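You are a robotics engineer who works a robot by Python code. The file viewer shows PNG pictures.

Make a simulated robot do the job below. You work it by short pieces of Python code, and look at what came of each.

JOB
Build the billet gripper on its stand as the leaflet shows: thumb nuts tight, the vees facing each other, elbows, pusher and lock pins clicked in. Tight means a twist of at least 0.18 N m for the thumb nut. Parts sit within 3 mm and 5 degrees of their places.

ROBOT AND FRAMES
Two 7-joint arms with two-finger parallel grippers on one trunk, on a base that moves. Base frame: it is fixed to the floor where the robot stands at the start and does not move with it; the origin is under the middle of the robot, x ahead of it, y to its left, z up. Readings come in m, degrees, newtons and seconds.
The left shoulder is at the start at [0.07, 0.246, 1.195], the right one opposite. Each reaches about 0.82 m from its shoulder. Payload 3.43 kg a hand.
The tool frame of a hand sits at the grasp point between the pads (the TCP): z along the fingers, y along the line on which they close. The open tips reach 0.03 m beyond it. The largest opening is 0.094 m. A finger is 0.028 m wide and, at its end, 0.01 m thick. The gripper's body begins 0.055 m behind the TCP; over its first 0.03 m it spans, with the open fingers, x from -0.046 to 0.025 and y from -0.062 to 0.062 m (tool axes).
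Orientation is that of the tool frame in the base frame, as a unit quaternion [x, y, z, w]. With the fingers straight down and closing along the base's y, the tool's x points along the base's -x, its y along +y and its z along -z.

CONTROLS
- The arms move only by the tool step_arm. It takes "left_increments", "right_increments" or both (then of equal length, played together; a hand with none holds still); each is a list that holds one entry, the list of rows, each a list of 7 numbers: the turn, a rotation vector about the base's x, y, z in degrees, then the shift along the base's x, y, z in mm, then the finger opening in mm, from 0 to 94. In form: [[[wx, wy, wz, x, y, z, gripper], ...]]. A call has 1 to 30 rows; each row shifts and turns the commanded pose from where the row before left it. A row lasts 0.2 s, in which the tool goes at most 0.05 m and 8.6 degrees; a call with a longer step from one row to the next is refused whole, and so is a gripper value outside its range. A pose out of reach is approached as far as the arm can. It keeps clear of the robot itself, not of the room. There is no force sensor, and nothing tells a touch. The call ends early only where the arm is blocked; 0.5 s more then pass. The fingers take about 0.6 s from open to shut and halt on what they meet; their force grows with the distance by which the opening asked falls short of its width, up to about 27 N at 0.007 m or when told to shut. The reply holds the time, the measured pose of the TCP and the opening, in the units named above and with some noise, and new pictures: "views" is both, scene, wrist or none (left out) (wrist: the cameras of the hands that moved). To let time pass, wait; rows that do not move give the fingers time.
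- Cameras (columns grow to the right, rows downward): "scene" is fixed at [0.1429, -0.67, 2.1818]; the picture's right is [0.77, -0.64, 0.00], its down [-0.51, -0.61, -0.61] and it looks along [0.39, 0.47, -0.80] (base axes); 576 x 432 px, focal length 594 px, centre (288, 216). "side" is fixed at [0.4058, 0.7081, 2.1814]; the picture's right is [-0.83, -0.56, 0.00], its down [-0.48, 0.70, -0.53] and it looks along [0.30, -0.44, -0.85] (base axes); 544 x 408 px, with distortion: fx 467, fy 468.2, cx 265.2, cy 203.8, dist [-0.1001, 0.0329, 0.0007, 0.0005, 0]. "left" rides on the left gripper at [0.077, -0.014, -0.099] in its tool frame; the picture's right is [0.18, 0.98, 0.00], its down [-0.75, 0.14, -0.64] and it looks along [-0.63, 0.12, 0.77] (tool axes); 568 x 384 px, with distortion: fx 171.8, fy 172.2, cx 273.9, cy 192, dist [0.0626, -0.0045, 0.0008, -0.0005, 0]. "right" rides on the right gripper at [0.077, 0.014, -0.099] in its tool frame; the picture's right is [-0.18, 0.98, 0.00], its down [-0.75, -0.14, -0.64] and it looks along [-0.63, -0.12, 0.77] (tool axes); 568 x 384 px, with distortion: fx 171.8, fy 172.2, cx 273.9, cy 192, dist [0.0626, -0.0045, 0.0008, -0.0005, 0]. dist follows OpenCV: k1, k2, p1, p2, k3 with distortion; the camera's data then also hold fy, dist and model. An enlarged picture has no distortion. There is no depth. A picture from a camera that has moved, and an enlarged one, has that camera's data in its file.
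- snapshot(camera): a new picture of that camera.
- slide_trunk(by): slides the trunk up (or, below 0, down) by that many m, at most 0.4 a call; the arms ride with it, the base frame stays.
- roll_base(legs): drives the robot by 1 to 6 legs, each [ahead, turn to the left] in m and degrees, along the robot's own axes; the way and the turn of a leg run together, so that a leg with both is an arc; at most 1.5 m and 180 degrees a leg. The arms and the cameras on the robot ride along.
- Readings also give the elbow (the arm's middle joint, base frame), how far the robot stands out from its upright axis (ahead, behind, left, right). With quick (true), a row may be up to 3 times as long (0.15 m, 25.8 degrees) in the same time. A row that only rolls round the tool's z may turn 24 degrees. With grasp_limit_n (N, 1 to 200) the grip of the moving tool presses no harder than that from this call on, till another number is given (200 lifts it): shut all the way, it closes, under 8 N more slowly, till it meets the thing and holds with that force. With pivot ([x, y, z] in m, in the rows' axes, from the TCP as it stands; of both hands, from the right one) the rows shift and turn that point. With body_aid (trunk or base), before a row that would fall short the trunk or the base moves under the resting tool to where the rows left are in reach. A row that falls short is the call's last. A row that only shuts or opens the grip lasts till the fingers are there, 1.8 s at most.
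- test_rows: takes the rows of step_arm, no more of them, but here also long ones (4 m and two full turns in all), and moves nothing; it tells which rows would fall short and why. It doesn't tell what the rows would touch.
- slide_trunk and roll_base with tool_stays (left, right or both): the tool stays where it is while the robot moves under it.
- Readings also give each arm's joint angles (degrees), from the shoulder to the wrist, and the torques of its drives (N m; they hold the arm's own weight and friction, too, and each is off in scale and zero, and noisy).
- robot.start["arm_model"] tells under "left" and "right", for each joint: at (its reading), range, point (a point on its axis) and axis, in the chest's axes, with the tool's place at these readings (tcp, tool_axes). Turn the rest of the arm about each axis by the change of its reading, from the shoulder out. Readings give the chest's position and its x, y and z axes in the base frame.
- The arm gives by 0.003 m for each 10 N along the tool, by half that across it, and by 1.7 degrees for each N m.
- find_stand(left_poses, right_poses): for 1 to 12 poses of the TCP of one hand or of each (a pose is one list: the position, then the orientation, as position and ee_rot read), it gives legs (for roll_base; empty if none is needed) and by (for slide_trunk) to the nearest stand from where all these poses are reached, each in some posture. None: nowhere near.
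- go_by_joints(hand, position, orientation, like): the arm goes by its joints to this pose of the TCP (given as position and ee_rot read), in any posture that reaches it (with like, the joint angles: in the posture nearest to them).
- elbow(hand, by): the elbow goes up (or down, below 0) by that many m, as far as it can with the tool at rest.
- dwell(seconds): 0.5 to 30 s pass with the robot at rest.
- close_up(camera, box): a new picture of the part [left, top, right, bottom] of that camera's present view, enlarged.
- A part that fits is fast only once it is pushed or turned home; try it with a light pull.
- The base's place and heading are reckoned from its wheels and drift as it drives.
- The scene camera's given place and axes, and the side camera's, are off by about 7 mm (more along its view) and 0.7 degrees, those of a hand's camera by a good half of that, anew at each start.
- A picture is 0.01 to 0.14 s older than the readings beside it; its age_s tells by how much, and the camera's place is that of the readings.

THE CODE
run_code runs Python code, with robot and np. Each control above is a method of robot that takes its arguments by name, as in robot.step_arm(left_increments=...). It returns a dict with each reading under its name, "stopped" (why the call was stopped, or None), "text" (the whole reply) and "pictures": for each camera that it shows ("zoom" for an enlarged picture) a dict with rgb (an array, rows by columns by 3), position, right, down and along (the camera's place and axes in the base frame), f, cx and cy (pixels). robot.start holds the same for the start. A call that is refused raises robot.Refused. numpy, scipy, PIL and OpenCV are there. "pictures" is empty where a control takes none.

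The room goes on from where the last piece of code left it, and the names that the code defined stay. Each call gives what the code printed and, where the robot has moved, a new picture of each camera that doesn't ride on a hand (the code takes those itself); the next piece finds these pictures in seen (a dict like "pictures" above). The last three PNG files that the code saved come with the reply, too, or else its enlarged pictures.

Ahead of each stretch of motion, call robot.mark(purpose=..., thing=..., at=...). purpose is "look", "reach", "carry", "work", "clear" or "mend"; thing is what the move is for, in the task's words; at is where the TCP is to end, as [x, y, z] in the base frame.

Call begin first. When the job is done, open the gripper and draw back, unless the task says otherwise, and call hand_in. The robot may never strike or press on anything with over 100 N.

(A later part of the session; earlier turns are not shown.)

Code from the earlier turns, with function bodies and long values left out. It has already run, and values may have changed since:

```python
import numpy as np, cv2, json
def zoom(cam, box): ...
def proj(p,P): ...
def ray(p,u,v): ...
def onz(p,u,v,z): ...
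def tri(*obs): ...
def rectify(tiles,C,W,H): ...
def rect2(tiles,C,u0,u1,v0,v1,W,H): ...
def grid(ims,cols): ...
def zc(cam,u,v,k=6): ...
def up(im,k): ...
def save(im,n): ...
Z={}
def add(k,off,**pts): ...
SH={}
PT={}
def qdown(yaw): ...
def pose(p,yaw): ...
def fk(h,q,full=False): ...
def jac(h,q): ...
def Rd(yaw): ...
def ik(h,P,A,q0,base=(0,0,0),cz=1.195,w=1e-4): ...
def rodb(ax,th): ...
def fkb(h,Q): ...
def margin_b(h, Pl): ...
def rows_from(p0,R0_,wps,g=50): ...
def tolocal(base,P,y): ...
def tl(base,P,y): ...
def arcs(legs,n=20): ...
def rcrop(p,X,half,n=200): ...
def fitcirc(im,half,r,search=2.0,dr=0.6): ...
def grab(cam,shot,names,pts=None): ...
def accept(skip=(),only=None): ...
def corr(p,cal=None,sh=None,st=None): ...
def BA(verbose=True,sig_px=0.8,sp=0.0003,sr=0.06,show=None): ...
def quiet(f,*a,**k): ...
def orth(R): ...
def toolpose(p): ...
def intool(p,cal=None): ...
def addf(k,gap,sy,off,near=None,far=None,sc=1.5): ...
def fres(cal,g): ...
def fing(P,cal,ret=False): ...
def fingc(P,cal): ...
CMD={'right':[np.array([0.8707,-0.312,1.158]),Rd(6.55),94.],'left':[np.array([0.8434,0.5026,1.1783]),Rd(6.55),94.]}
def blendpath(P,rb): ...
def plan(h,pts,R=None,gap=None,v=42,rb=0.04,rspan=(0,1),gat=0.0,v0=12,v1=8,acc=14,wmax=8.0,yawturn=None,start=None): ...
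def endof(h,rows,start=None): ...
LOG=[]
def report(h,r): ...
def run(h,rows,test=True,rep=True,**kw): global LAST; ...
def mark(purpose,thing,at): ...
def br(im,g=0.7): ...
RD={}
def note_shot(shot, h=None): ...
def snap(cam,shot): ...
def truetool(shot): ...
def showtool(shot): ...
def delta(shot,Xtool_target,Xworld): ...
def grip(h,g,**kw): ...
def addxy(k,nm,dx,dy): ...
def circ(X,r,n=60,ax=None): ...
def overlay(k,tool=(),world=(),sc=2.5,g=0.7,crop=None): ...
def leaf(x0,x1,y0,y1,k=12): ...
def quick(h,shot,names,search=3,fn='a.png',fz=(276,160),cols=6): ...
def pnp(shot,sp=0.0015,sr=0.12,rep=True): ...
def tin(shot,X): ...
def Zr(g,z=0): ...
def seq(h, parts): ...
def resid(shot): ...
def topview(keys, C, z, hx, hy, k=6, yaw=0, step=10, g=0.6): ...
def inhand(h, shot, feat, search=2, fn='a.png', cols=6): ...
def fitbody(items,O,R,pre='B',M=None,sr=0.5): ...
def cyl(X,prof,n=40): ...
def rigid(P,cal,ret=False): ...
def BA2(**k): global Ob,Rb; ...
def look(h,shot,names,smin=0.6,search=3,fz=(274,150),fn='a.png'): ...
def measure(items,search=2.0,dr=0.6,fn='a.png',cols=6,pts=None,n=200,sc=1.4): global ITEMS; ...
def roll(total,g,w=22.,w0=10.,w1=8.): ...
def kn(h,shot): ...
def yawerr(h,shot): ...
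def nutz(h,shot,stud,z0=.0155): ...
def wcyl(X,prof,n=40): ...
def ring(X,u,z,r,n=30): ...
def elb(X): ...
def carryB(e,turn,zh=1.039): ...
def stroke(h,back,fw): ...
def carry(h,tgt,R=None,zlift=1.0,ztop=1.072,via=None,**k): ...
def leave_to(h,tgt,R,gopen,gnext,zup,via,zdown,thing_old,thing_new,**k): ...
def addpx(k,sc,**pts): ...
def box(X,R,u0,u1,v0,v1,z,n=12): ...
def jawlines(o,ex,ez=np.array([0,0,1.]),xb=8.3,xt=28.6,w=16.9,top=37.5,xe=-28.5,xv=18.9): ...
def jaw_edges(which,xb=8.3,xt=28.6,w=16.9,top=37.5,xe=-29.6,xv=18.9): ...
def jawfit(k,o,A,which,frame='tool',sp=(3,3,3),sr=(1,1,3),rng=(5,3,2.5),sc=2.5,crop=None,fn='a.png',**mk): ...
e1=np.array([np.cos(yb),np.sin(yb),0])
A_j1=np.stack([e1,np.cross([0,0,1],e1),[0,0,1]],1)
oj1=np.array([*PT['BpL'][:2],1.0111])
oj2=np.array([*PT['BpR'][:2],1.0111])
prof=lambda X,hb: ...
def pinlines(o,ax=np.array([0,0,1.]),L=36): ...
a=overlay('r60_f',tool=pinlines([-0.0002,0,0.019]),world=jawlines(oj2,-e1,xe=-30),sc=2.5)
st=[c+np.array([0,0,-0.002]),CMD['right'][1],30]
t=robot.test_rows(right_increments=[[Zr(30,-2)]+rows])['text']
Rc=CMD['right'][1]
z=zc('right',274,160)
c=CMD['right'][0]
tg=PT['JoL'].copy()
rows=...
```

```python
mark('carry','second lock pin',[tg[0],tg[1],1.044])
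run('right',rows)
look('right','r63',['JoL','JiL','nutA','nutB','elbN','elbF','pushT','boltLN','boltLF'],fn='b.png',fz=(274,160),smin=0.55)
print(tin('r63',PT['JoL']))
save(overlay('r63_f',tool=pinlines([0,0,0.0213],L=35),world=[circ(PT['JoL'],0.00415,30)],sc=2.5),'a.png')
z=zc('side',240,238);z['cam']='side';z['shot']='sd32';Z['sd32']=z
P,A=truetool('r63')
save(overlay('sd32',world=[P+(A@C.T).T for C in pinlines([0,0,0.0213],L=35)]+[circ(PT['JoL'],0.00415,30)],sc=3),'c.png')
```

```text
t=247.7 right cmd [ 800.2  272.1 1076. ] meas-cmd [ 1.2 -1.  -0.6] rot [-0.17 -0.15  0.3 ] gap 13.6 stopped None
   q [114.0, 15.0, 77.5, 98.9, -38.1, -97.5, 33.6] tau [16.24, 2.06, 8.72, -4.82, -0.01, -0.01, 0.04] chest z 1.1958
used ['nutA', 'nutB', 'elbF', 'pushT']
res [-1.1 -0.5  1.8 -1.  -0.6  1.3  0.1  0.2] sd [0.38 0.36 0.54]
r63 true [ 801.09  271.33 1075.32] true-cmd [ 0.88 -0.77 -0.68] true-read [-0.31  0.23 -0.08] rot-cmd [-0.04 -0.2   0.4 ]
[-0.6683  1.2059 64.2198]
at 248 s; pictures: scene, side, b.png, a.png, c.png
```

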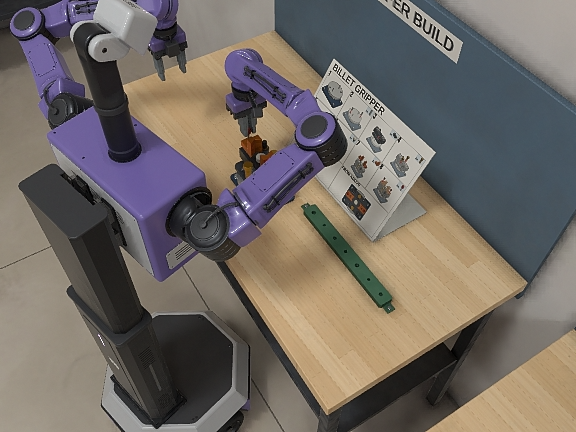

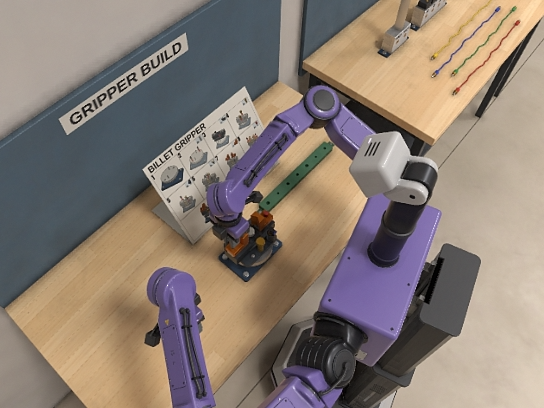

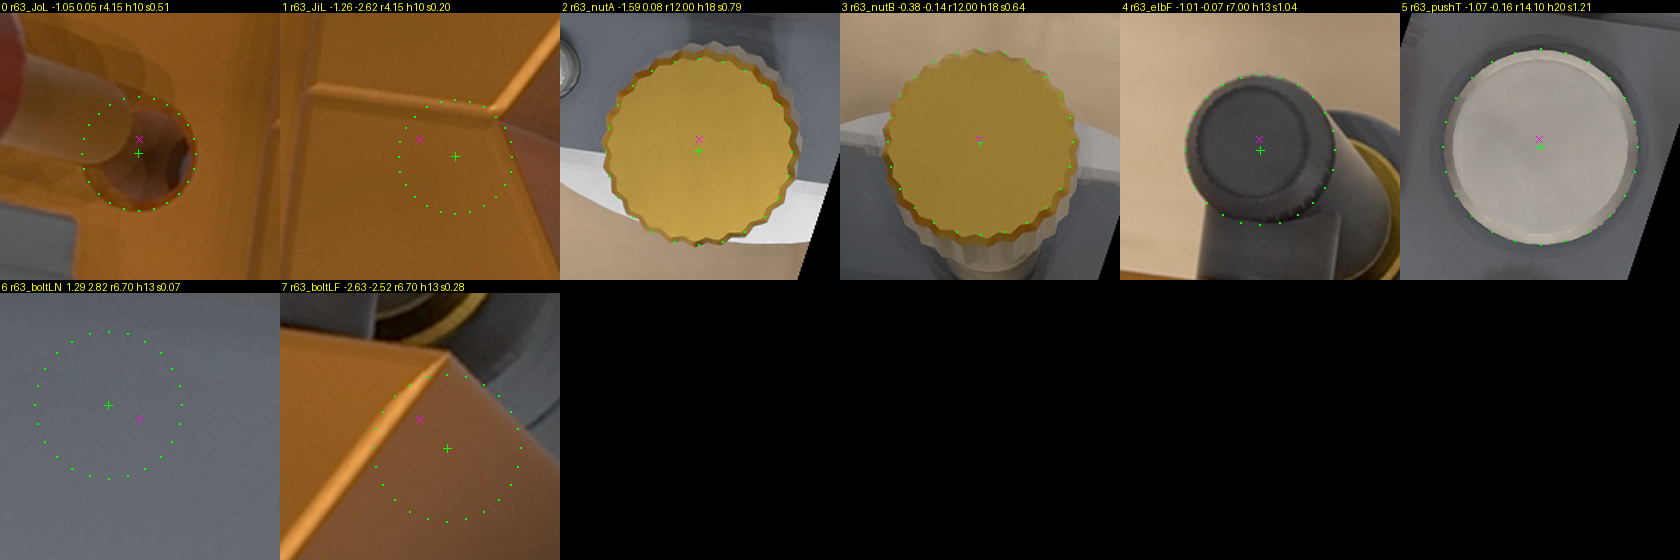

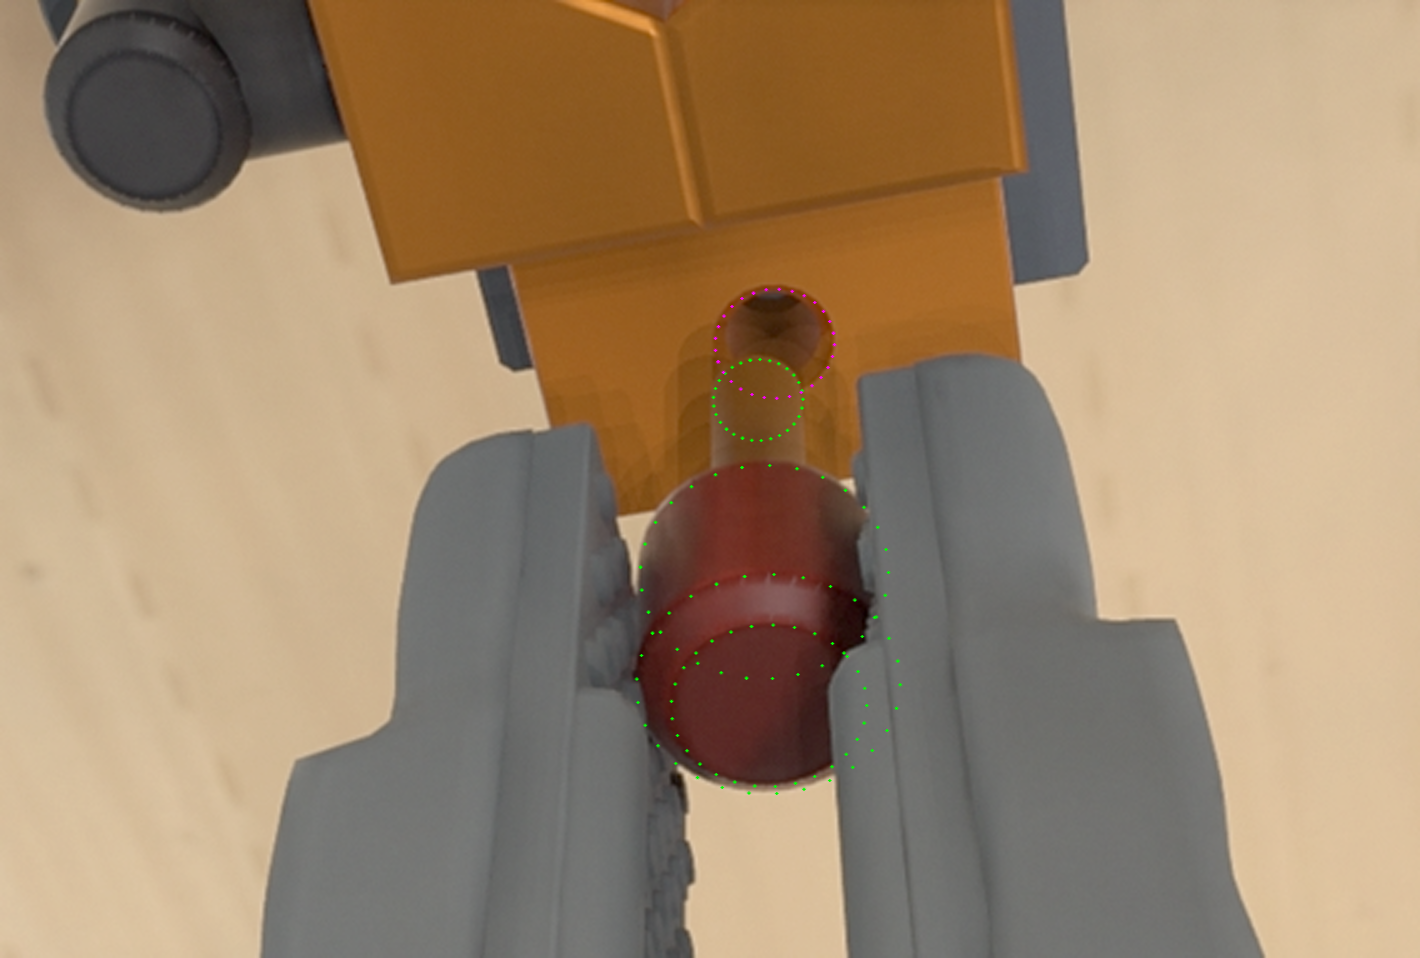

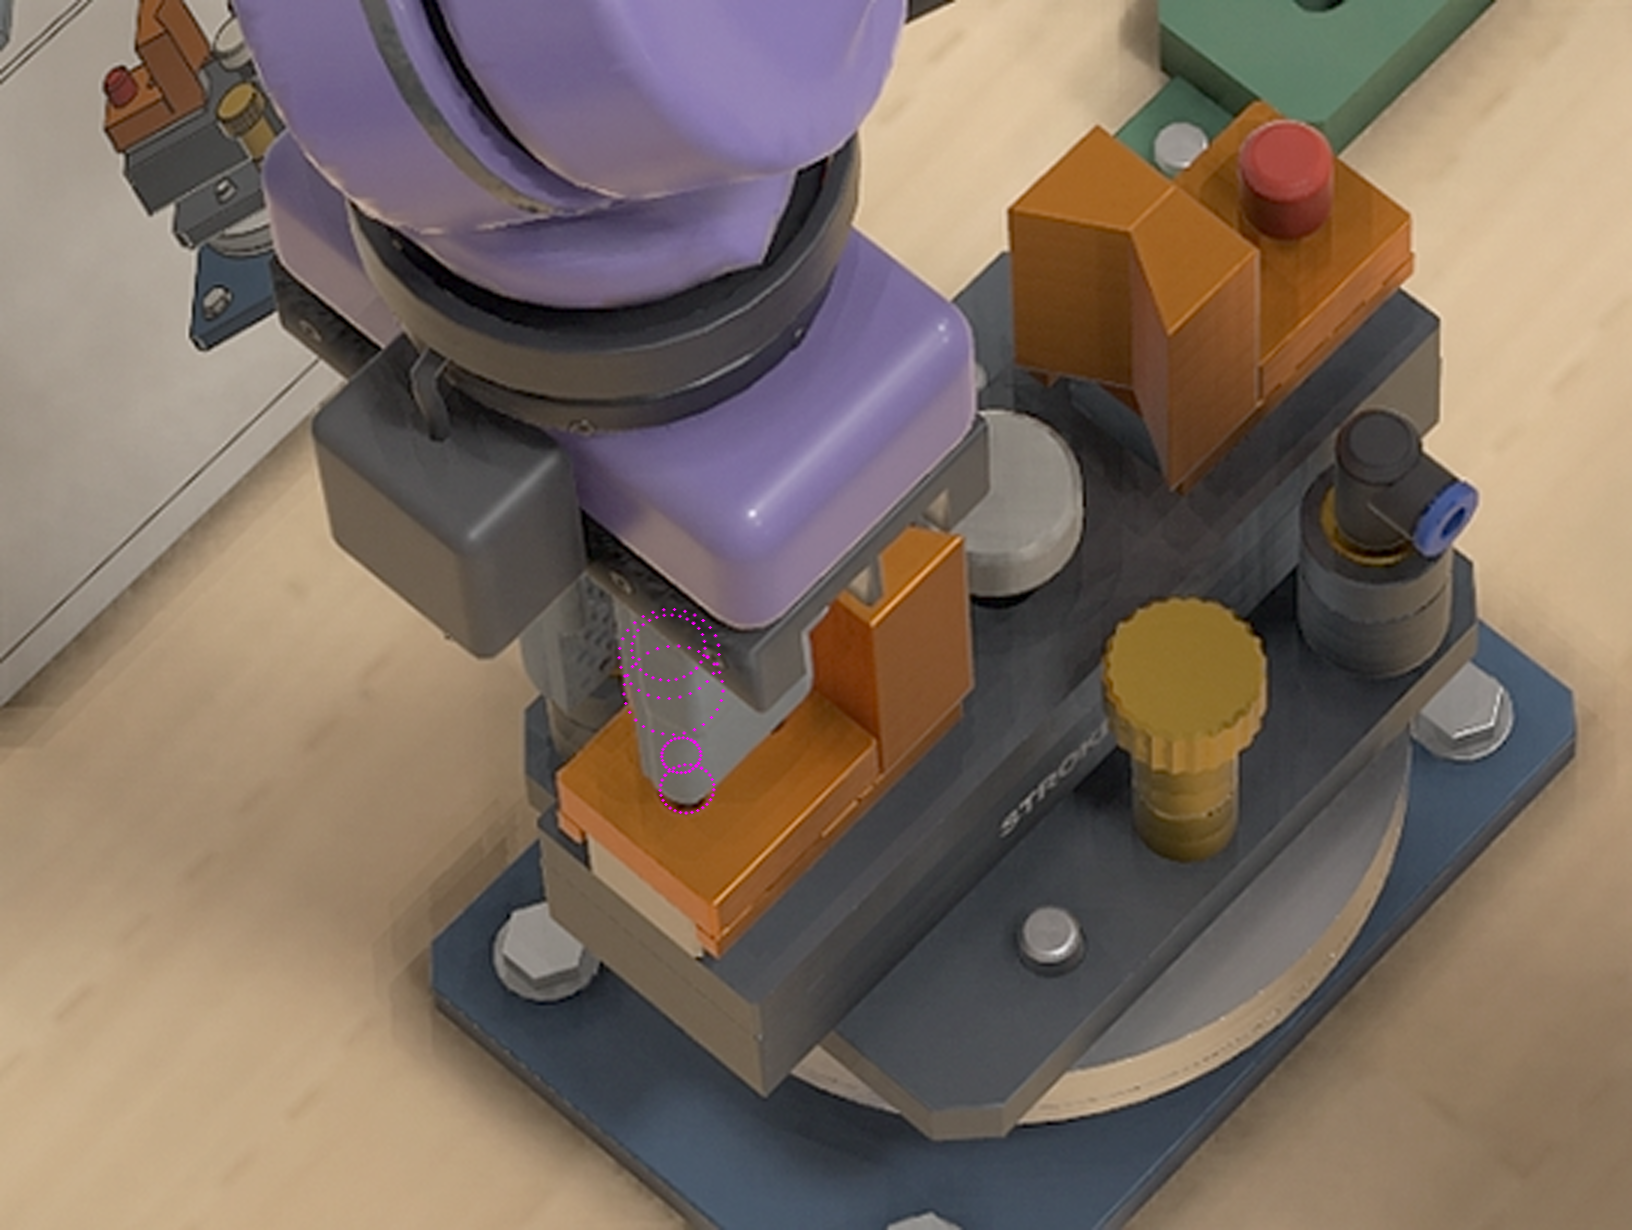

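```python
Rc=CMD['right'][1];d=Rc@np.array([-0.55,1.05,0])
run('right',[[0,0,0,d[0],d[1],-3,0],Zr(0,-4),Zr(0,-5),Zr(0,-6),Zr(0,-6),Zr(0,-5.5)])
look('right','r64',['nutA','nutB','elbF','pushT'],fn=None,fz=(274,160),smin=0.5)
print(tin('r64',PT['JoL']))
save(overlay('r64_f',tool=pinlines([0,0,0.0213],L=35),world=jawlines(oj1,e1,xe=-30),sc=2.5),'a.png')
```

```text
t=249.2 right cmd [ 799.3  272.8 1046.5] meas-cmd [1.2 0.1 3.2] rot [-0.01 -0.16  0.3 ] gap 13.6 stopped None
   q [112.0, 14.5, 75.6, 99.6, -42.0, -94.0, 33.0] tau [12.89, 2.01, 5.1, -3.03, -0.1, -0.1, 0.05] chest z 1.1968
used ['nutA', 'nutB', 'elbF', 'pushT']
res [-0.6 -0.7  0.6  1.7 -0.4  0.4  0.3 -1. ] sd [0.33 0.31 0.38]
r64 true [ 800.14  272.68 1050.13] true-cmd [ 0.88 -0.12  3.63] true-read [-0.36 -0.22  0.43] rot-cmd [ 0.08 -0.26  0.43]
[ 0.6372  0.0096 39.0285]
at 249 s; pictures: scene, side, a.png
```

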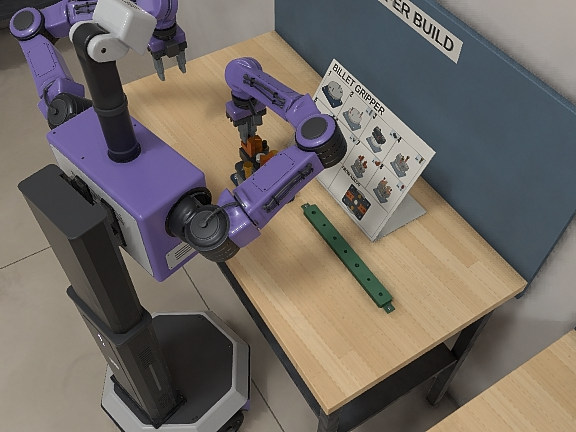

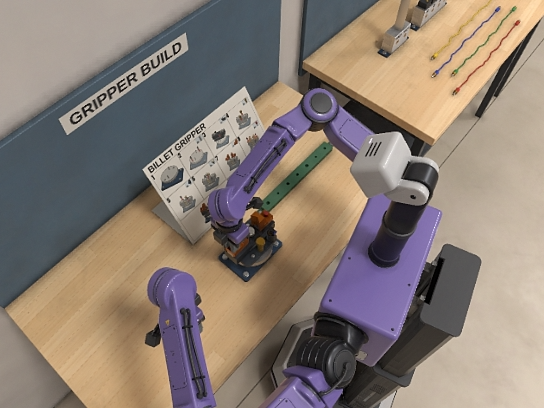

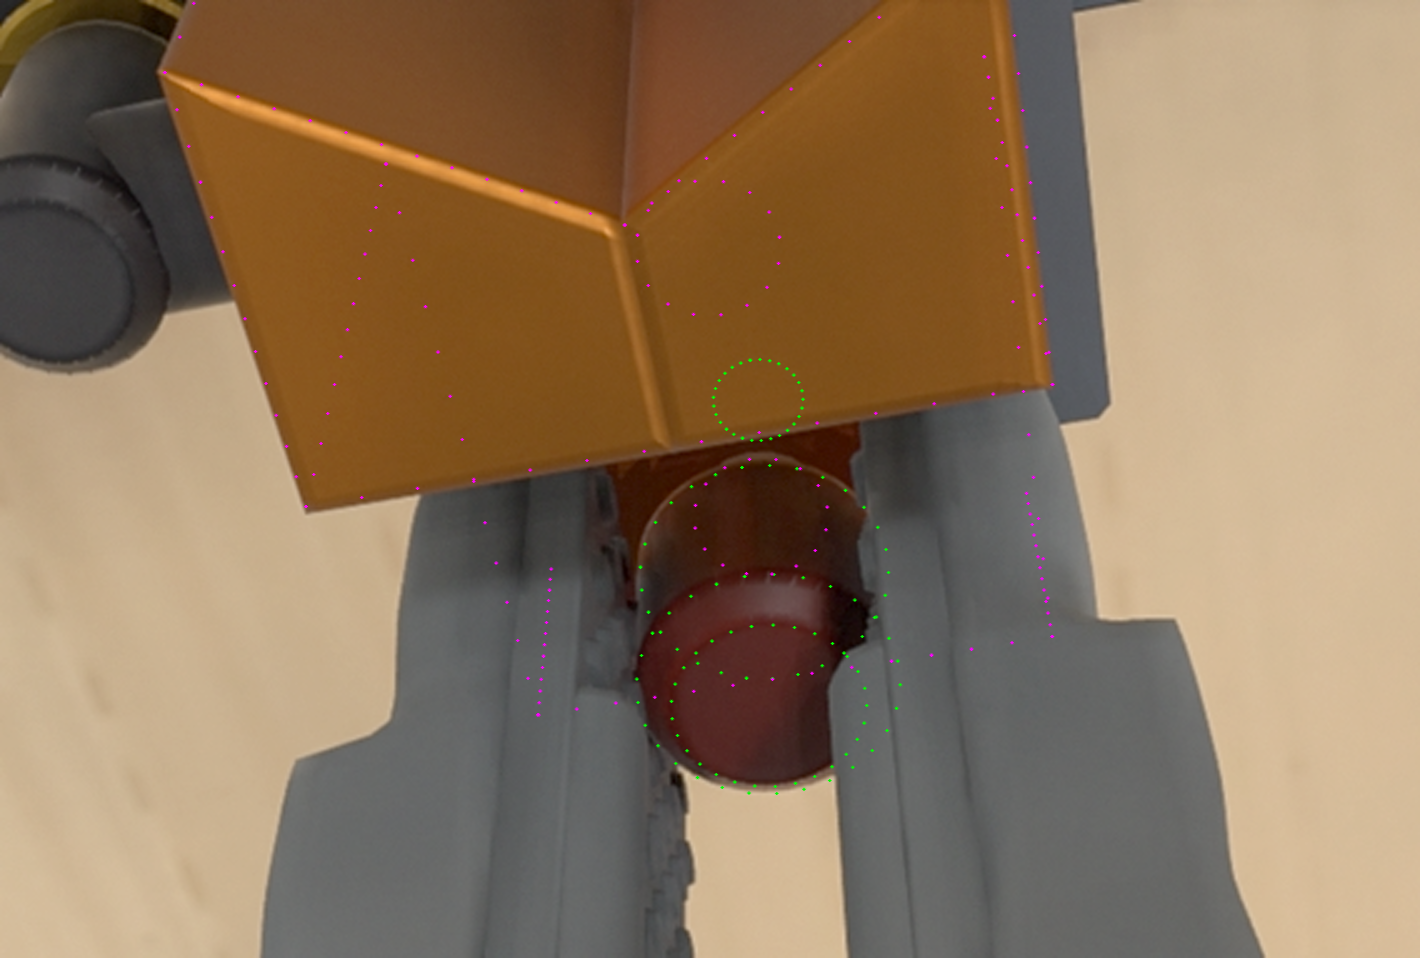

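```python
mark('work','second lock pin',[0.7993,0.2725,1.044])
run('right',[[0,0,0,0,-0.35,-3.2,0],Zr(0,-3.2),Zr(0,-2.6),Zr(0)])
look('right','r65',['nutA','nutB','elbF','pushT'],fn=None,fz=(274,160),smin=0.5)
print(tin('r65',PT['JoL']))
save(overlay('r65_f',tool=pinlines([0,0,0.0213],L=35),world=jawlines(oj1,e1,xe=-30),sc=2.5),'a.png')
```

```text
t=250.2 right cmd [ 799.3  272.4 1037.5] meas-cmd [1.7 0.7 7.2] rot [ 0.15 -0.17  0.3 ] gap 13.6 stopped None
   q [111.5, 14.4, 75.1, 99.7, -43.0, -93.1, 32.7] tau [10.86, -0.15, 2.67, -2.35, 0.18, -0.13, 0.13] chest z 1.1955
used ['nutA', 'nutB', 'elbF', 'pushT']
res [-1.1 -1.7  1.6 -1.  -0.3  1.9  0.   0.6] sd [0.32 0.3  0.45]
r65 true [ 800.1   272.45 1044.04] true-cmd [0.85 0.   6.54] true-read [-0.9  -0.65 -0.66] rot-cmd [ 0.14 -0.29  0.32]
[ 0.4306 -0.008  32.9348]
at 250 s; pictures: scene, side, a.png
```

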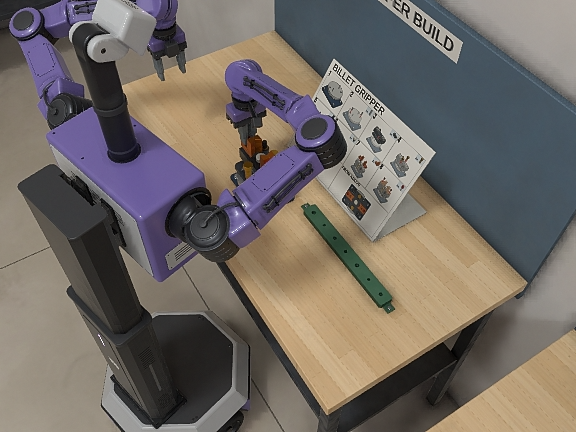

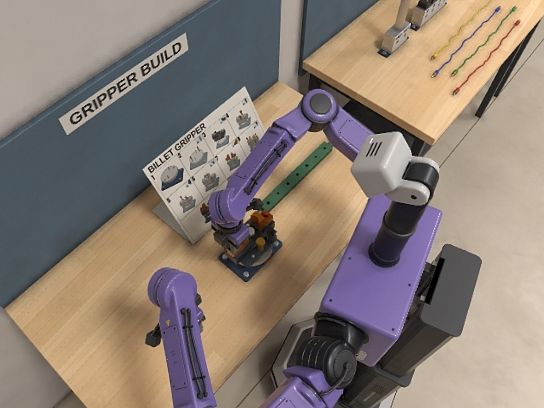

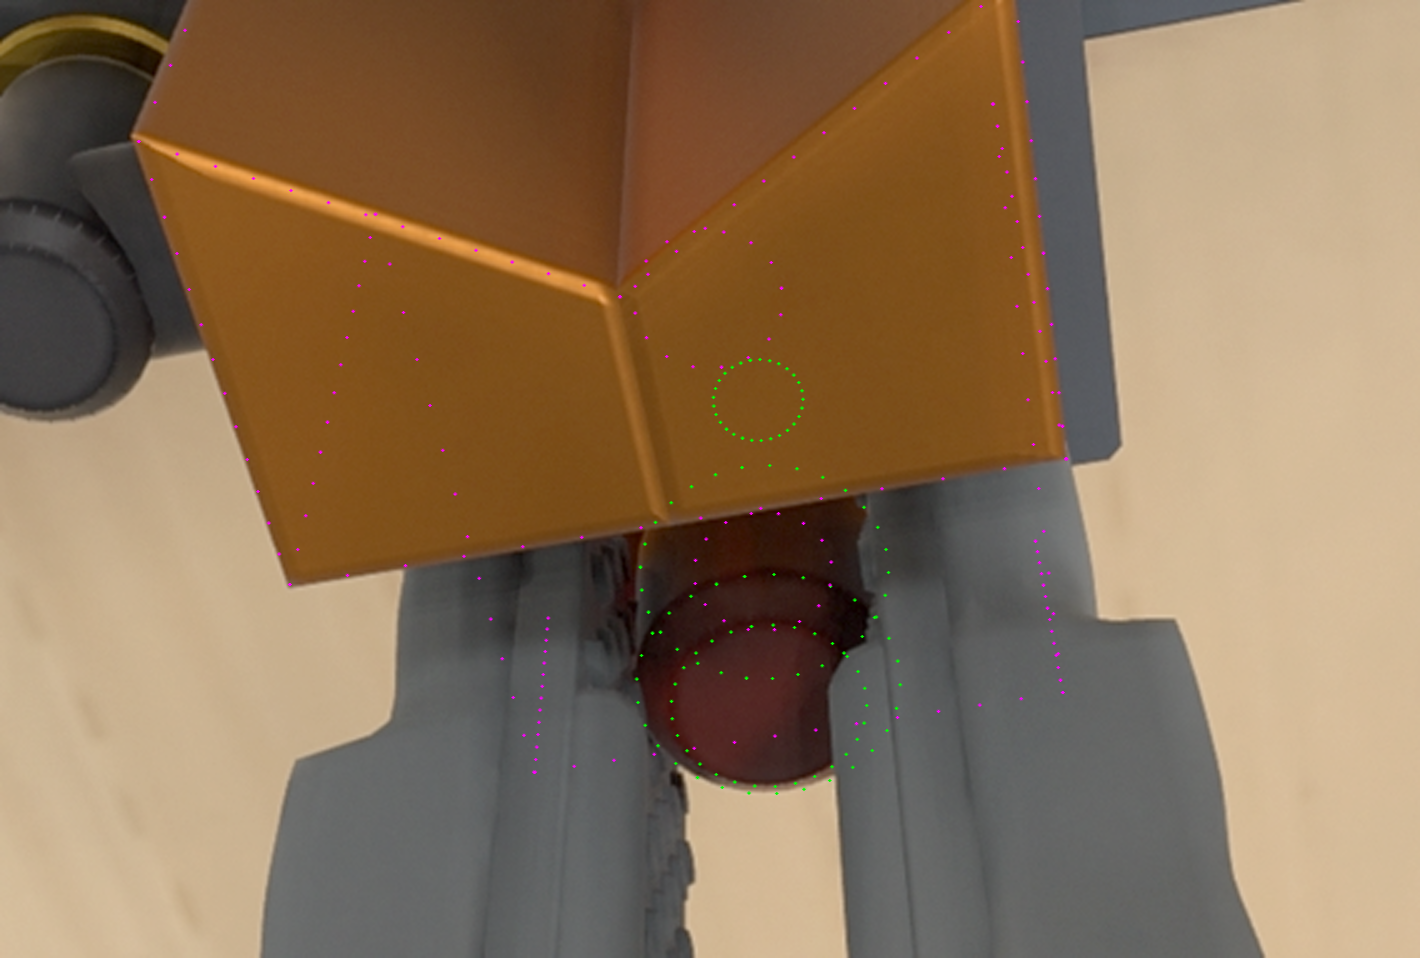

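```python
run('right',[Zr(0,-1.7),Zr(0)])
look('right','r66',['nutA','nutB','elbF','pushT'],fn=None,fz=(274,160),smin=0.5)
print(tin('r66',PT['JoL']))
P,A=truetool('r66');zt=P[2]*1e3
up_=zt+4.8-CMD['right'][0][2]*1e3;print(up_)
run('right',[Zr(0,up_-4.8),Zr(0,4.8),Zr(0)])
look('right','r67',['nutA','nutB','elbF','pushT'],fn=None,fz=(274,160),smin=0.5)
print(tin('r67',PT['JoL']))
save(grid([overlay(k,tool=pinlines([0,0,0.0213],L=35),sc=2.5,crop=(450,350,1000,900)) for k in('r65_f','r66_f','r67_f')],3),'a.png')
```

```text
t=250.8 right cmd [ 799.3  272.4 1035.8] meas-cmd [1.6 0.7 8.9] rot [ 0.14 -0.33  0.3 ] gap 13.6 stopped None
   q [111.0, 14.6, 75.7, 99.9, -43.3, -93.7, 33.3] tau [8.16, 0.59, 1.34, -1.02, 0.19, -0.2, 0.08] chest z 1.1935
used ['nutA', 'nutB', 'elbF', 'pushT']
res [-0.7 -2.3  1.4  1.2 -0.6  0.7  0.1 -0.2] sd [0.32 0.31 0.39]
r66 true [ 800.01  272.6  1044.13] true-cmd [0.76 0.16 8.33] true-read [-0.89 -0.5  -0.57] rot-cmd [ 0.16 -0.4   0.42]
[ 0.5872 -0.0548 33.0322]
13.133103358188919
t=251.9 right cmd [ 799.3  272.4 1048.9] meas-cmd [ 1.2  0.4 -2. ] rot [0.  0.  0.3] gap 13.6 stopped None
   q [111.7, 14.6, 75.7, 100.0, -42.4, -93.9, 33.2] tau [20.35, 3.75, 11.66, -5.04, 0.28, -0.4, 0.07] chest z 1.1948
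used ['nutA', 'nutB', 'elbF', 'pushT']
res [-1.2 -1.2  1.7 -1.  -0.5  1.7  0.1  0.4] sd [0.33 0.31 0.46]
r67 true [ 800.24  272.6  1045.97] true-cmd [ 0.98  0.15 -2.96] true-read [-0.26 -0.2  -0.93] rot-cmd [-0.04 -0.1   0.42]
[ 0.4783  0.0143 34.8712]
at 252 s; pictures: scene, side, a.png
```

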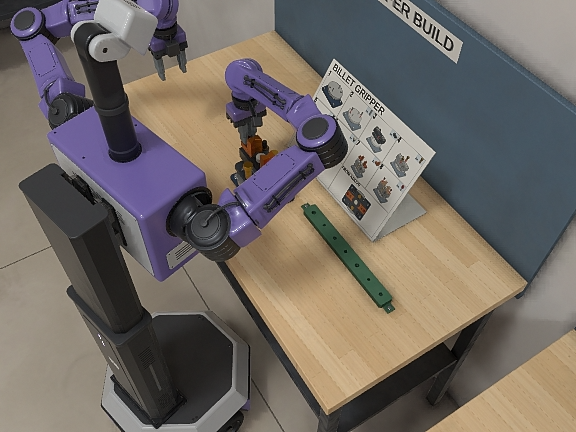

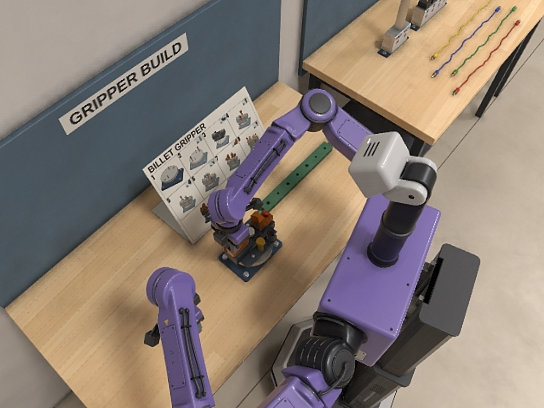

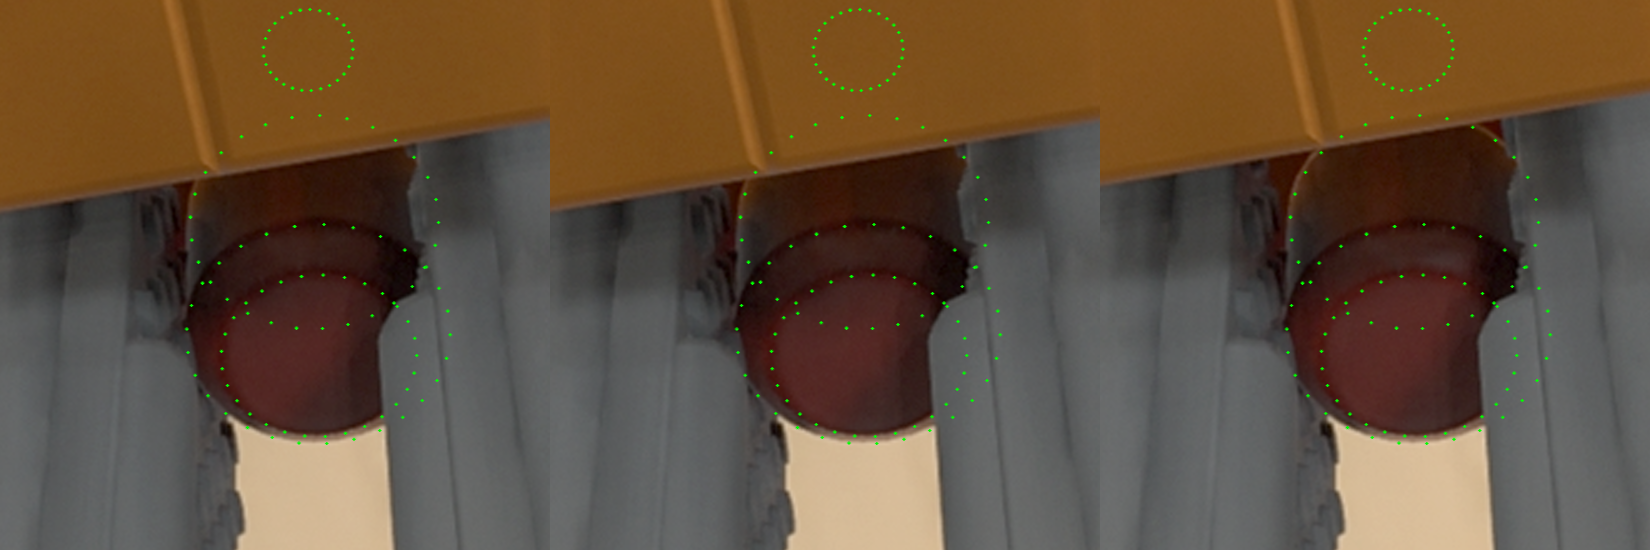

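```python
mark('mend','second lock pin',[0.7993,0.2725,1.046])
run('right',[Zr(0,-2.8),Zr(20,0),Zr(20,0)])
look('right','r68',['nutA','nutB','elbF','pushT'],fn=None,fz=(274,160),smin=0.5)
print(tin('r68',PT['JoL']))
PT['pinL']=PT['JoL']+np.array([0,0,0.012])
save(grid([overlay('r68_f',world=cyl(PT['pinL']+np.array([0,0,dz]),[(7.5,0),(5.5,2)]),sc=2.5,crop=(450,350,1050,900)) for dz in(0,0.0019)],2),'a.png')
```

```text
t=252.7 right cmd [ 799.3  272.4 1046.1] meas-cmd [ 1.1 -0.1  1.1] rot [-0.09 -0.08  0.3 ] gap 19.5 stopped None
   q [111.7, 14.6, 75.6, 100.0, -42.3, -93.8, 33.1] tau [16.53, 1.64, 8.89, -4.23, 0.08, -0.1, 0.07] chest z 1.195
used ['nutA', 'nutB', 'elbF', 'pushT']
res [-1.1 -1.3  1.9 -0.7 -0.5  1.6  0.   0.3] sd [0.33 0.31 0.45]
r68 true [ 800.12  272.12 1046.4 ] true-cmd [ 0.86 -0.33  0.27] true-read [-0.28 -0.18 -0.8 ] rot-cmd [-0.03 -0.06  0.41]
[-0.0161 -0.0628 35.3018]
at 253 s; pictures: scene, side, a.png
```

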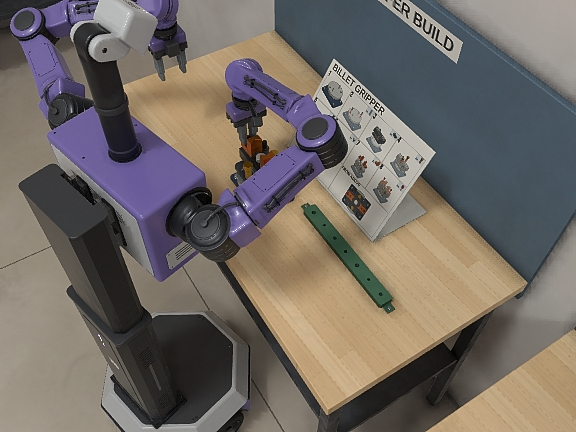

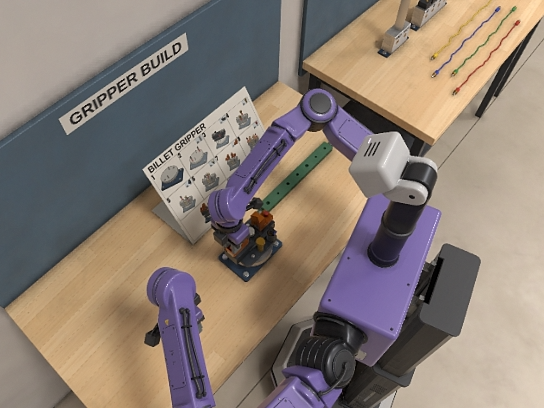

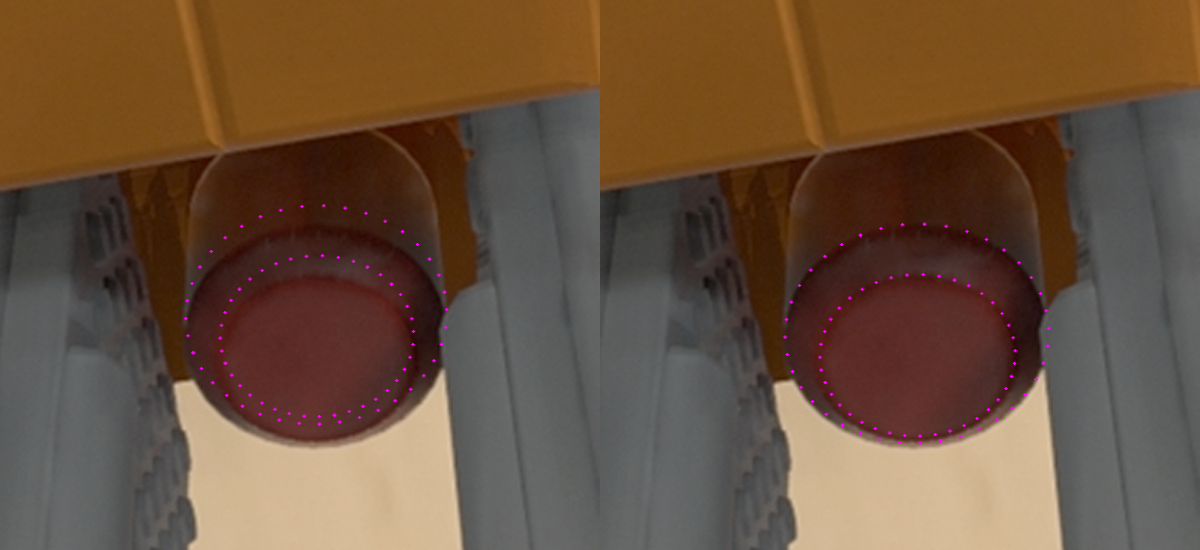

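```python
for i,(h,c,R,r) in enumerate(LOG):
    if h=='right' and r['clock']>140 and abs(c[0]-0.79)<0.06 and abs(c[1]-0.2)<0.09:
        print(i,round(r['clock'],1),np.round(c*1e3,1),'dz',round((r['right_position'][2]-c[2])*1e3,1),'gap',round(r['right_finger_gap']*1e3,1),r['right_joint torques'][:4])
print()
for s in RD:
    if s.startswith('r') and s in SH and s[1:].isdigit() and int(s[1:])>=30:
        P,A=truetool(s);c=RD[s][1]
        print(s,np.round(c*1e3,1),'true z',round(P[2]*1e3,2),'true-cmd',np.round((P-c)*1e3,2))
```

```text
74 171.6 [ 835.4  244.3 1039. ] dz -0.9 gap 12.7 [17.02, 2.5, 8.36, -4.48]
75 173.4 [ 836.4  244.4 1017.7] dz 1.7 gap 12.7 [15.9, 2.72, 6.48, -4.82]
76 174.0 [ 836.4  244.4 1014.7] dz 4.7 gap 12.7 [13.34, 1.06, 4.44, -3.87]
77 174.6 [ 836.4  244.4 1021.5] dz -2.1 gap 12.7 [19.02, 3.61, 8.06, -5.11]
78 175.5 [ 836.4  244.4 1021.5] dz -1.1 gap 25.6 [17.82, 1.75, 8.6, -4.76]
82 183.0 [ 745.   160.2 1038. ] dz -0.3 gap 12.6 [13.3, 0.77, 7.6, -3.95]
83 184.8 [ 744.7  160.4 1015.3] dz 3.6 gap 12.6 [10.41, -0.12, 3.93, -3.36]
84 185.9 [ 744.7  160.4 1021. ] dz -0.4 gap 12.6 [14.06, 0.96, 8.04, -4.16]
85 186.8 [ 744.7  160.4 1012.8] dz 5.1 gap 12.6 [8.78, -2.01, 2.41, -2.15]
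86 187.6 [ 744.7  160.4 1021. ] dz -3.1 gap 12.6 [15.63, 0.06, 9.2, -4.01]
87 188.4 [ 744.7  160.4 1021. ] dz -1.0 gap 26.4 [13.71, 0.2, 7.61, -4.1]
90 195.7 [ 788.1  202.8 1048. ] dz -0.5 gap 26.5 [15.12, 2.08, 7.93, -4.35]
91 197.5 [ 788.3  203.2 1023. ] dz 6.5 gap 26.5 [9.95, -0.22, 3.94, -2.31]
92 198.0 [ 788.3  203.2 1021.7] dz 7.8 gap 26.5 [9.2, -1.52, 3.07, -2.13]
93 198.8 [ 788.3  203.2 1030.2] dz -0.7 gap 26.5 [16.64, 1.93, 8.58, -4.47]
94 199.3 [ 788.3  203.2 1030.2] dz -0.4 gap 37.7 [15.98, 1.5, 8.2, -4.59]
110 234.6 [ 780.9  133.3 1076. ] dz 0.3 gap 13.5 [13.8, 0.01, 8.17, -3.98]
111 236.1 [ 780.7  133.9 1046. ] dz 3.3 gap 13.5 [11.21, -0.52, 5.68, -2.45]
112 237.0 [ 780.7  133.9 1042.2] dz 3.0 gap 13.5 [11.51, -1.54, 6.35, -3.32]
113 237.7 [ 780.7  133.9 1037.6] dz 4.6 gap 13.5 [10.1, -0.68, 4.34, -2.7]
114 238.2 [ 780.7  133.9 1035.5] dz 6.7 gap 13.5 [8.45, -1.36, 2.8, -2.29]
115 239.1 [ 780.7  133.9 1045.8] dz -3.5 gap 13.5 [17.26, 1.44, 10.47, -5.02]
116 239.8 [ 780.7  133.9 1043.8] dz -0.3 gap 29.4 [14.99, -0.07, 8.43, -3.53]
120 247.7 [ 800.2  272.1 1076. ] dz -0.6 gap 13.6 [16.24, 2.06, 8.72, -4.82]
121 249.2 [ 799.3  272.8 1046.5] dz 3.2 gap 13.6 [12.89, 2.01, 5.1, -3.03]
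122 250.2 [ 799.3  272.4 1037.5] dz 7.2 gap 13.6 [10.86, -0.15, 2.67, -2.35]
123 250.8 [ 799.3  272.4 1035.8] dz 8.9 gap 13.6 [8.16, 0.59, 1.34, -1.02]
124 251.9 [ 799.3  272.4 1048.9] dz -2.0 gap 13.6 [20.35, 3.75, 11.66, -5.04]
125 252.7 [ 799.3  272.4 1046.1] dz 1.1 gap 19.5 [16.53, 1.64, 8.89, -4.23]

r31 [ 748.3  207.8 1022.1] true z 1020.87 true-cmd [ 2.45  0.14 -1.26]
r34 [ 797.3 -262.4  956.1] true z 955.93 true-cmd [ 0.17 -0.18 -0.21]
r35 [ 797.3 -262.4  956.1] true z 955.64 true-cmd [ 0.19  0.09 -0.49]
r36 [ 797.5 -262.3  931.8] true z 931.03 true-cmd [ 0.89 -0.13 -0.8 ]
r37 [ 835.4  244.3 1039. ] true z 1039.1 true-cmd [-0.01  0.51  0.1 ]
r38 [ 836.4  244.4 1017.7] true z 1019.74 true-cmd [0.27 0.4  2.07]
r39 [ 836.4  244.4 1014.7] true z 1019.7 true-cmd [0.22 0.37 5.04]
r40 [ 836.4  244.4 1021.5] true z 1019.73 true-cmd [ 0.31  0.42 -1.74]
r41 [824.1 -64.1 932.2] true z 932.87 true-cmd [ 0.59 -1.37  0.71]
r42 [824.4 -62.5 930.6] true z 930.49 true-cmd [ 1.07 -1.1  -0.07]
r43 [ 745.   160.2 1038. ] true z 1037.46 true-cmd [ 0.8   0.05 -0.58]
r44 [ 744.7  160.4 1015.3] true z 1019.08 true-cmd [1.02 0.05 3.83]
r45 [ 744.7  160.4 1021. ] true z 1021.25 true-cmd [1.35 0.37 0.27]
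r46 [ 744.7  160.4 1012.8] true z 1019.05 true-cmd [0.92 0.09 6.27]
r47 [ 744.7  160.4 1021. ] true z 1019.11 true-cmd [ 1.14  0.15 -1.85]
r48 [ 817.1 -112.8  939.3] true z 939.65 true-cmd [-1.23 -0.9   0.33]
r49 [ 788.1  202.8 1048. ] true z 1047.71 true-cmd [ 0.54 -0.13 -0.29]
r50 [ 788.3  203.2 1023. ] true z 1028.27 true-cmd [ 0.88 -0.21  5.23]
r51 [ 788.3  203.2 1030.2] true z 1028.32 true-cmd [ 0.92 -0.21 -1.85]
r52 [ 804.5 -212.7  956.9] true z 956.6 true-cmd [ 0.29 -0.63 -0.34]
r53 [ 804.5 -212.7  956.9] true z 956.64 true-cmd [ 0.06 -0.38 -0.3 ]
r54 [ 804.3 -212.2  938.2] true z 937.44 true-cmd [ 0.16 -0.56 -0.8 ]
r55 [ 780.9  133.3 1076. ] true z 1076.07 true-cmd [ 0.28 -0.65  0.07]
r56 [ 780.7  133.9 1046. ] true z 1048.69 true-cmd [0.11 0.04 2.69]
r57 [ 780.7  133.9 1042.2] true z 1044.77 true-cmd [0.33 0.16 2.57]
r58 [ 780.7  133.9 1037.6] true z 1042.14 true-cmd [ 0.03 -0.01  4.54]
r59 [ 780.7  133.9 1035.5] true z 1042.26 true-cmd [-0.08 -0.05  6.76]
r60 [ 780.7  133.9 1045.8] true z 1042.21 true-cmd [ 0.43 -0.22 -3.59]
r61 [831.7 -14.3 956.9] true z 957.0 true-cmd [ 1.16 -2.11  0.06]
r63 [ 800.2  272.1 1076. ] true z 1075.32 true-cmd [ 0.88 -0.77 -0.68]
r64 [ 799.3  272.8 1046.5] true z 1050.13 true-cmd [ 0.88 -0.12  3.63]
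r65 [ 799.3  272.4 1037.5] true z 1044.04 true-cmd [0.85 0.   6.54]
r66 [ 799.3  272.4 1035.8] true z 1044.13 true-cmd [0.76 0.16 8.33]
r67 [ 799.3  272.4 1048.9] true z 1045.97 true-cmd [ 0.98  0.15 -2.96]
r68 [ 799.3  272.4 1046.1] true z 1046.4 true-cmd [ 0.86 -0.33  0.27]
at 253 s; pictures: none, as the robot has not moved
```

```python
def zrel(shot):
    p=snap('right',shot);z=zc('right',274,150);z['cam']='right';z['shot']=shot;Z[shot+'_f']=z
    it=grab('right',shot,['nutA','nutB','elbF','pushT']);quiet(measure,it,search=3,dr=0,fn=None);quiet(accept);quiet(pnp,shot)
    P,A=truetool(shot);o=A.T@(oj1-P);Aj=A.T@A_j1
    import io,contextlib
    with contextlib.redirect_stdout(io.StringIO()):
        o2,_=jawfit(shot+'_f',o,Aj,['back','tsP','tsM','vtP','vtM'],sp=(.15,.3,2),sr=(.05,.05,.5),rng=(4,2.5),fn=None)
    print(shot,'true z',round(P[2]*1e3,2),'true-cmd',np.round((P-CMD['right'][0])*1e3,2),'jaw in tool',np.round(o2*1e3,2))
grip('right',0)
run('right',[Zr(0,-1.9),Zr(0)])
zrel('r69')
```

```text
t=253.7 right cmd [ 799.3  272.4 1046.1] meas-cmd [-0.1 -0.6 -0. ] rot [0.  0.  0.3] gap 13.5 stopped None
   q [111.7, 14.7, 75.6, 100.1, -42.3, -93.8, 33.1] tau [16.41, 2.98, 8.73, -3.75, 0.05, -0.18, 0.08] chest z 1.1957
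t=254.2 right cmd [ 799.3  272.4 1044.2] meas-cmd [-0.1 -0.8  1.9] rot [ 0.08 -0.09  0.3 ] gap 13.4 stopped None
   q [111.7, 14.9, 75.6, 100.2, -42.5, -93.6, 33.0] tau [14.94, 2.6, 6.62, -2.95, 0.14, -0.32, 0.07] chest z 1.1958
r69 true z 1046.43 true-cmd [ 0.37 -0.75  2.19] jaw in tool [18.13 -0.34 34.91]
at 254 s; pictures: scene, side, 1110_zoom.png, 1111_zoom.png, 1112_zoom.png
```

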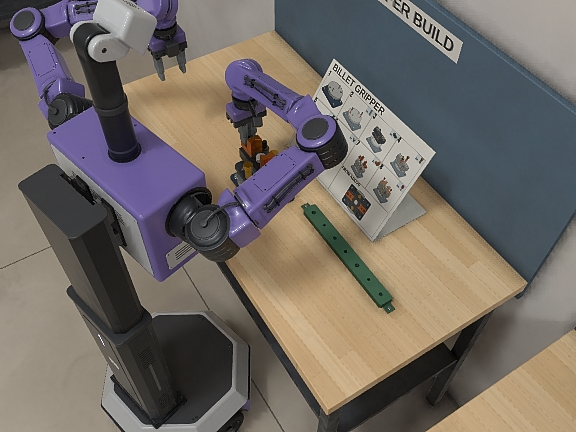

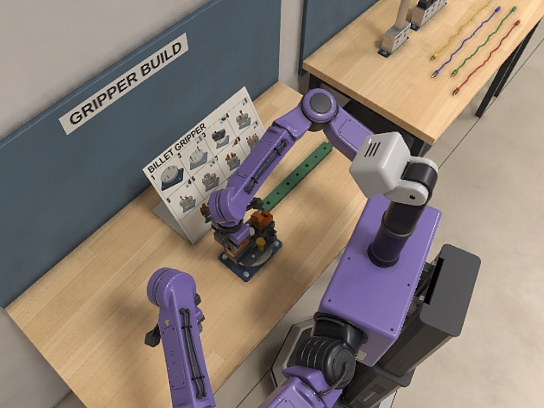

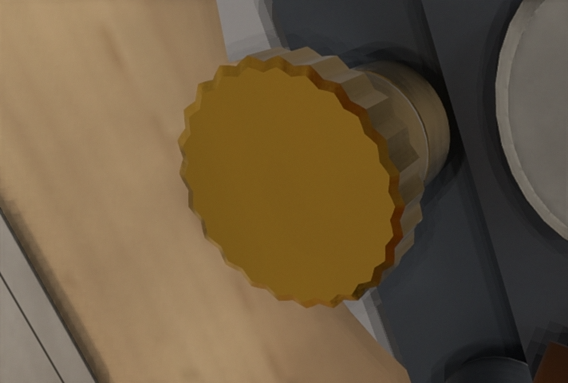

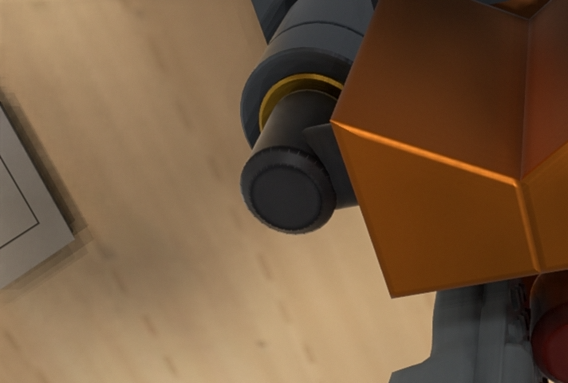

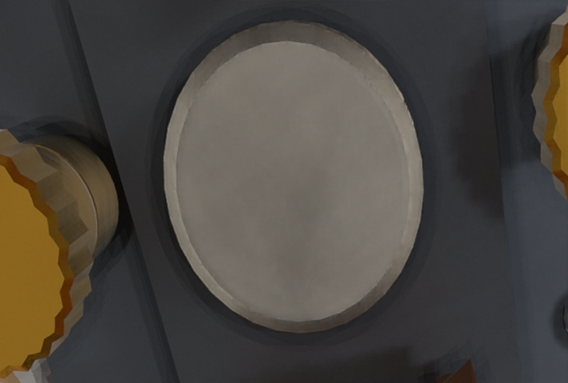

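```python
run('right',[Zr(0,-2.2),Zr(0)]);zrel('r70')
run('right',[Zr(0,-2.0),Zr(0)]);zrel('r71')
run('right',[Zr(0,-2.2),Zr(0,-2.2),Zr(0)]);zrel('r72')
save(grid([overlay(k,tool=pinlines([0,0,0.0213],L=35),sc=2.5,crop=(500,450,920,1000)) for k in('r69_f','r70_f','r71_f','r72_f')],4),'a.png')
```

```text
t=255.0 right cmd [ 799.3  272.4 1042. ] meas-cmd [1.4 0.2 3. ] rot [ 0.08 -0.09  0.3 ] gap 13.4 stopped None
   q [111.6, 14.9, 75.4, 100.2, -42.8, -93.3, 32.9] tau [13.29, 2.36, 5.64, -2.65, 0.1, -0.29, 0.04] chest z 1.1958
r70 true z 1044.93 true-cmd [ 0.52 -0.72  2.89] jaw in tool [18.03 -0.15 33.35]
t=255.4 right cmd [ 799.3  272.4 1040. ] meas-cmd [ 0.6 -1.   5.2] rot [ 0.16 -0.01  0.3 ] gap 13.4 stopped None
   q [111.5, 14.8, 75.4, 100.1, -42.8, -93.3, 32.9] tau [12.83, 1.23, 4.91, -3.39, -0.08, -0.21, 0.03] chest z 1.1948
r71 true z 1044.26 true-cmd [ 0.61 -0.71  4.22] jaw in tool [18.04 -0.12 32.63]
t=256.1 right cmd [ 799.3  272.4 1035.6] meas-cmd [ 0.5 -1.   9.4] rot [ 0.23 -0.26  0.13] gap 13.4 stopped None
   q [111.5, 14.8, 75.2, 100.1, -43.1, -93.1, 32.9] tau [9.44, 0.55, 1.3, -1.32, 0.18, -0.04, 0.07] chest z 1.1959
r72 true z 1044.22 true-cmd [ 0.62 -0.66  8.59] jaw in tool [18.07 -0.04 32.55]
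at 256 s; pictures: scene, side, a.png
```

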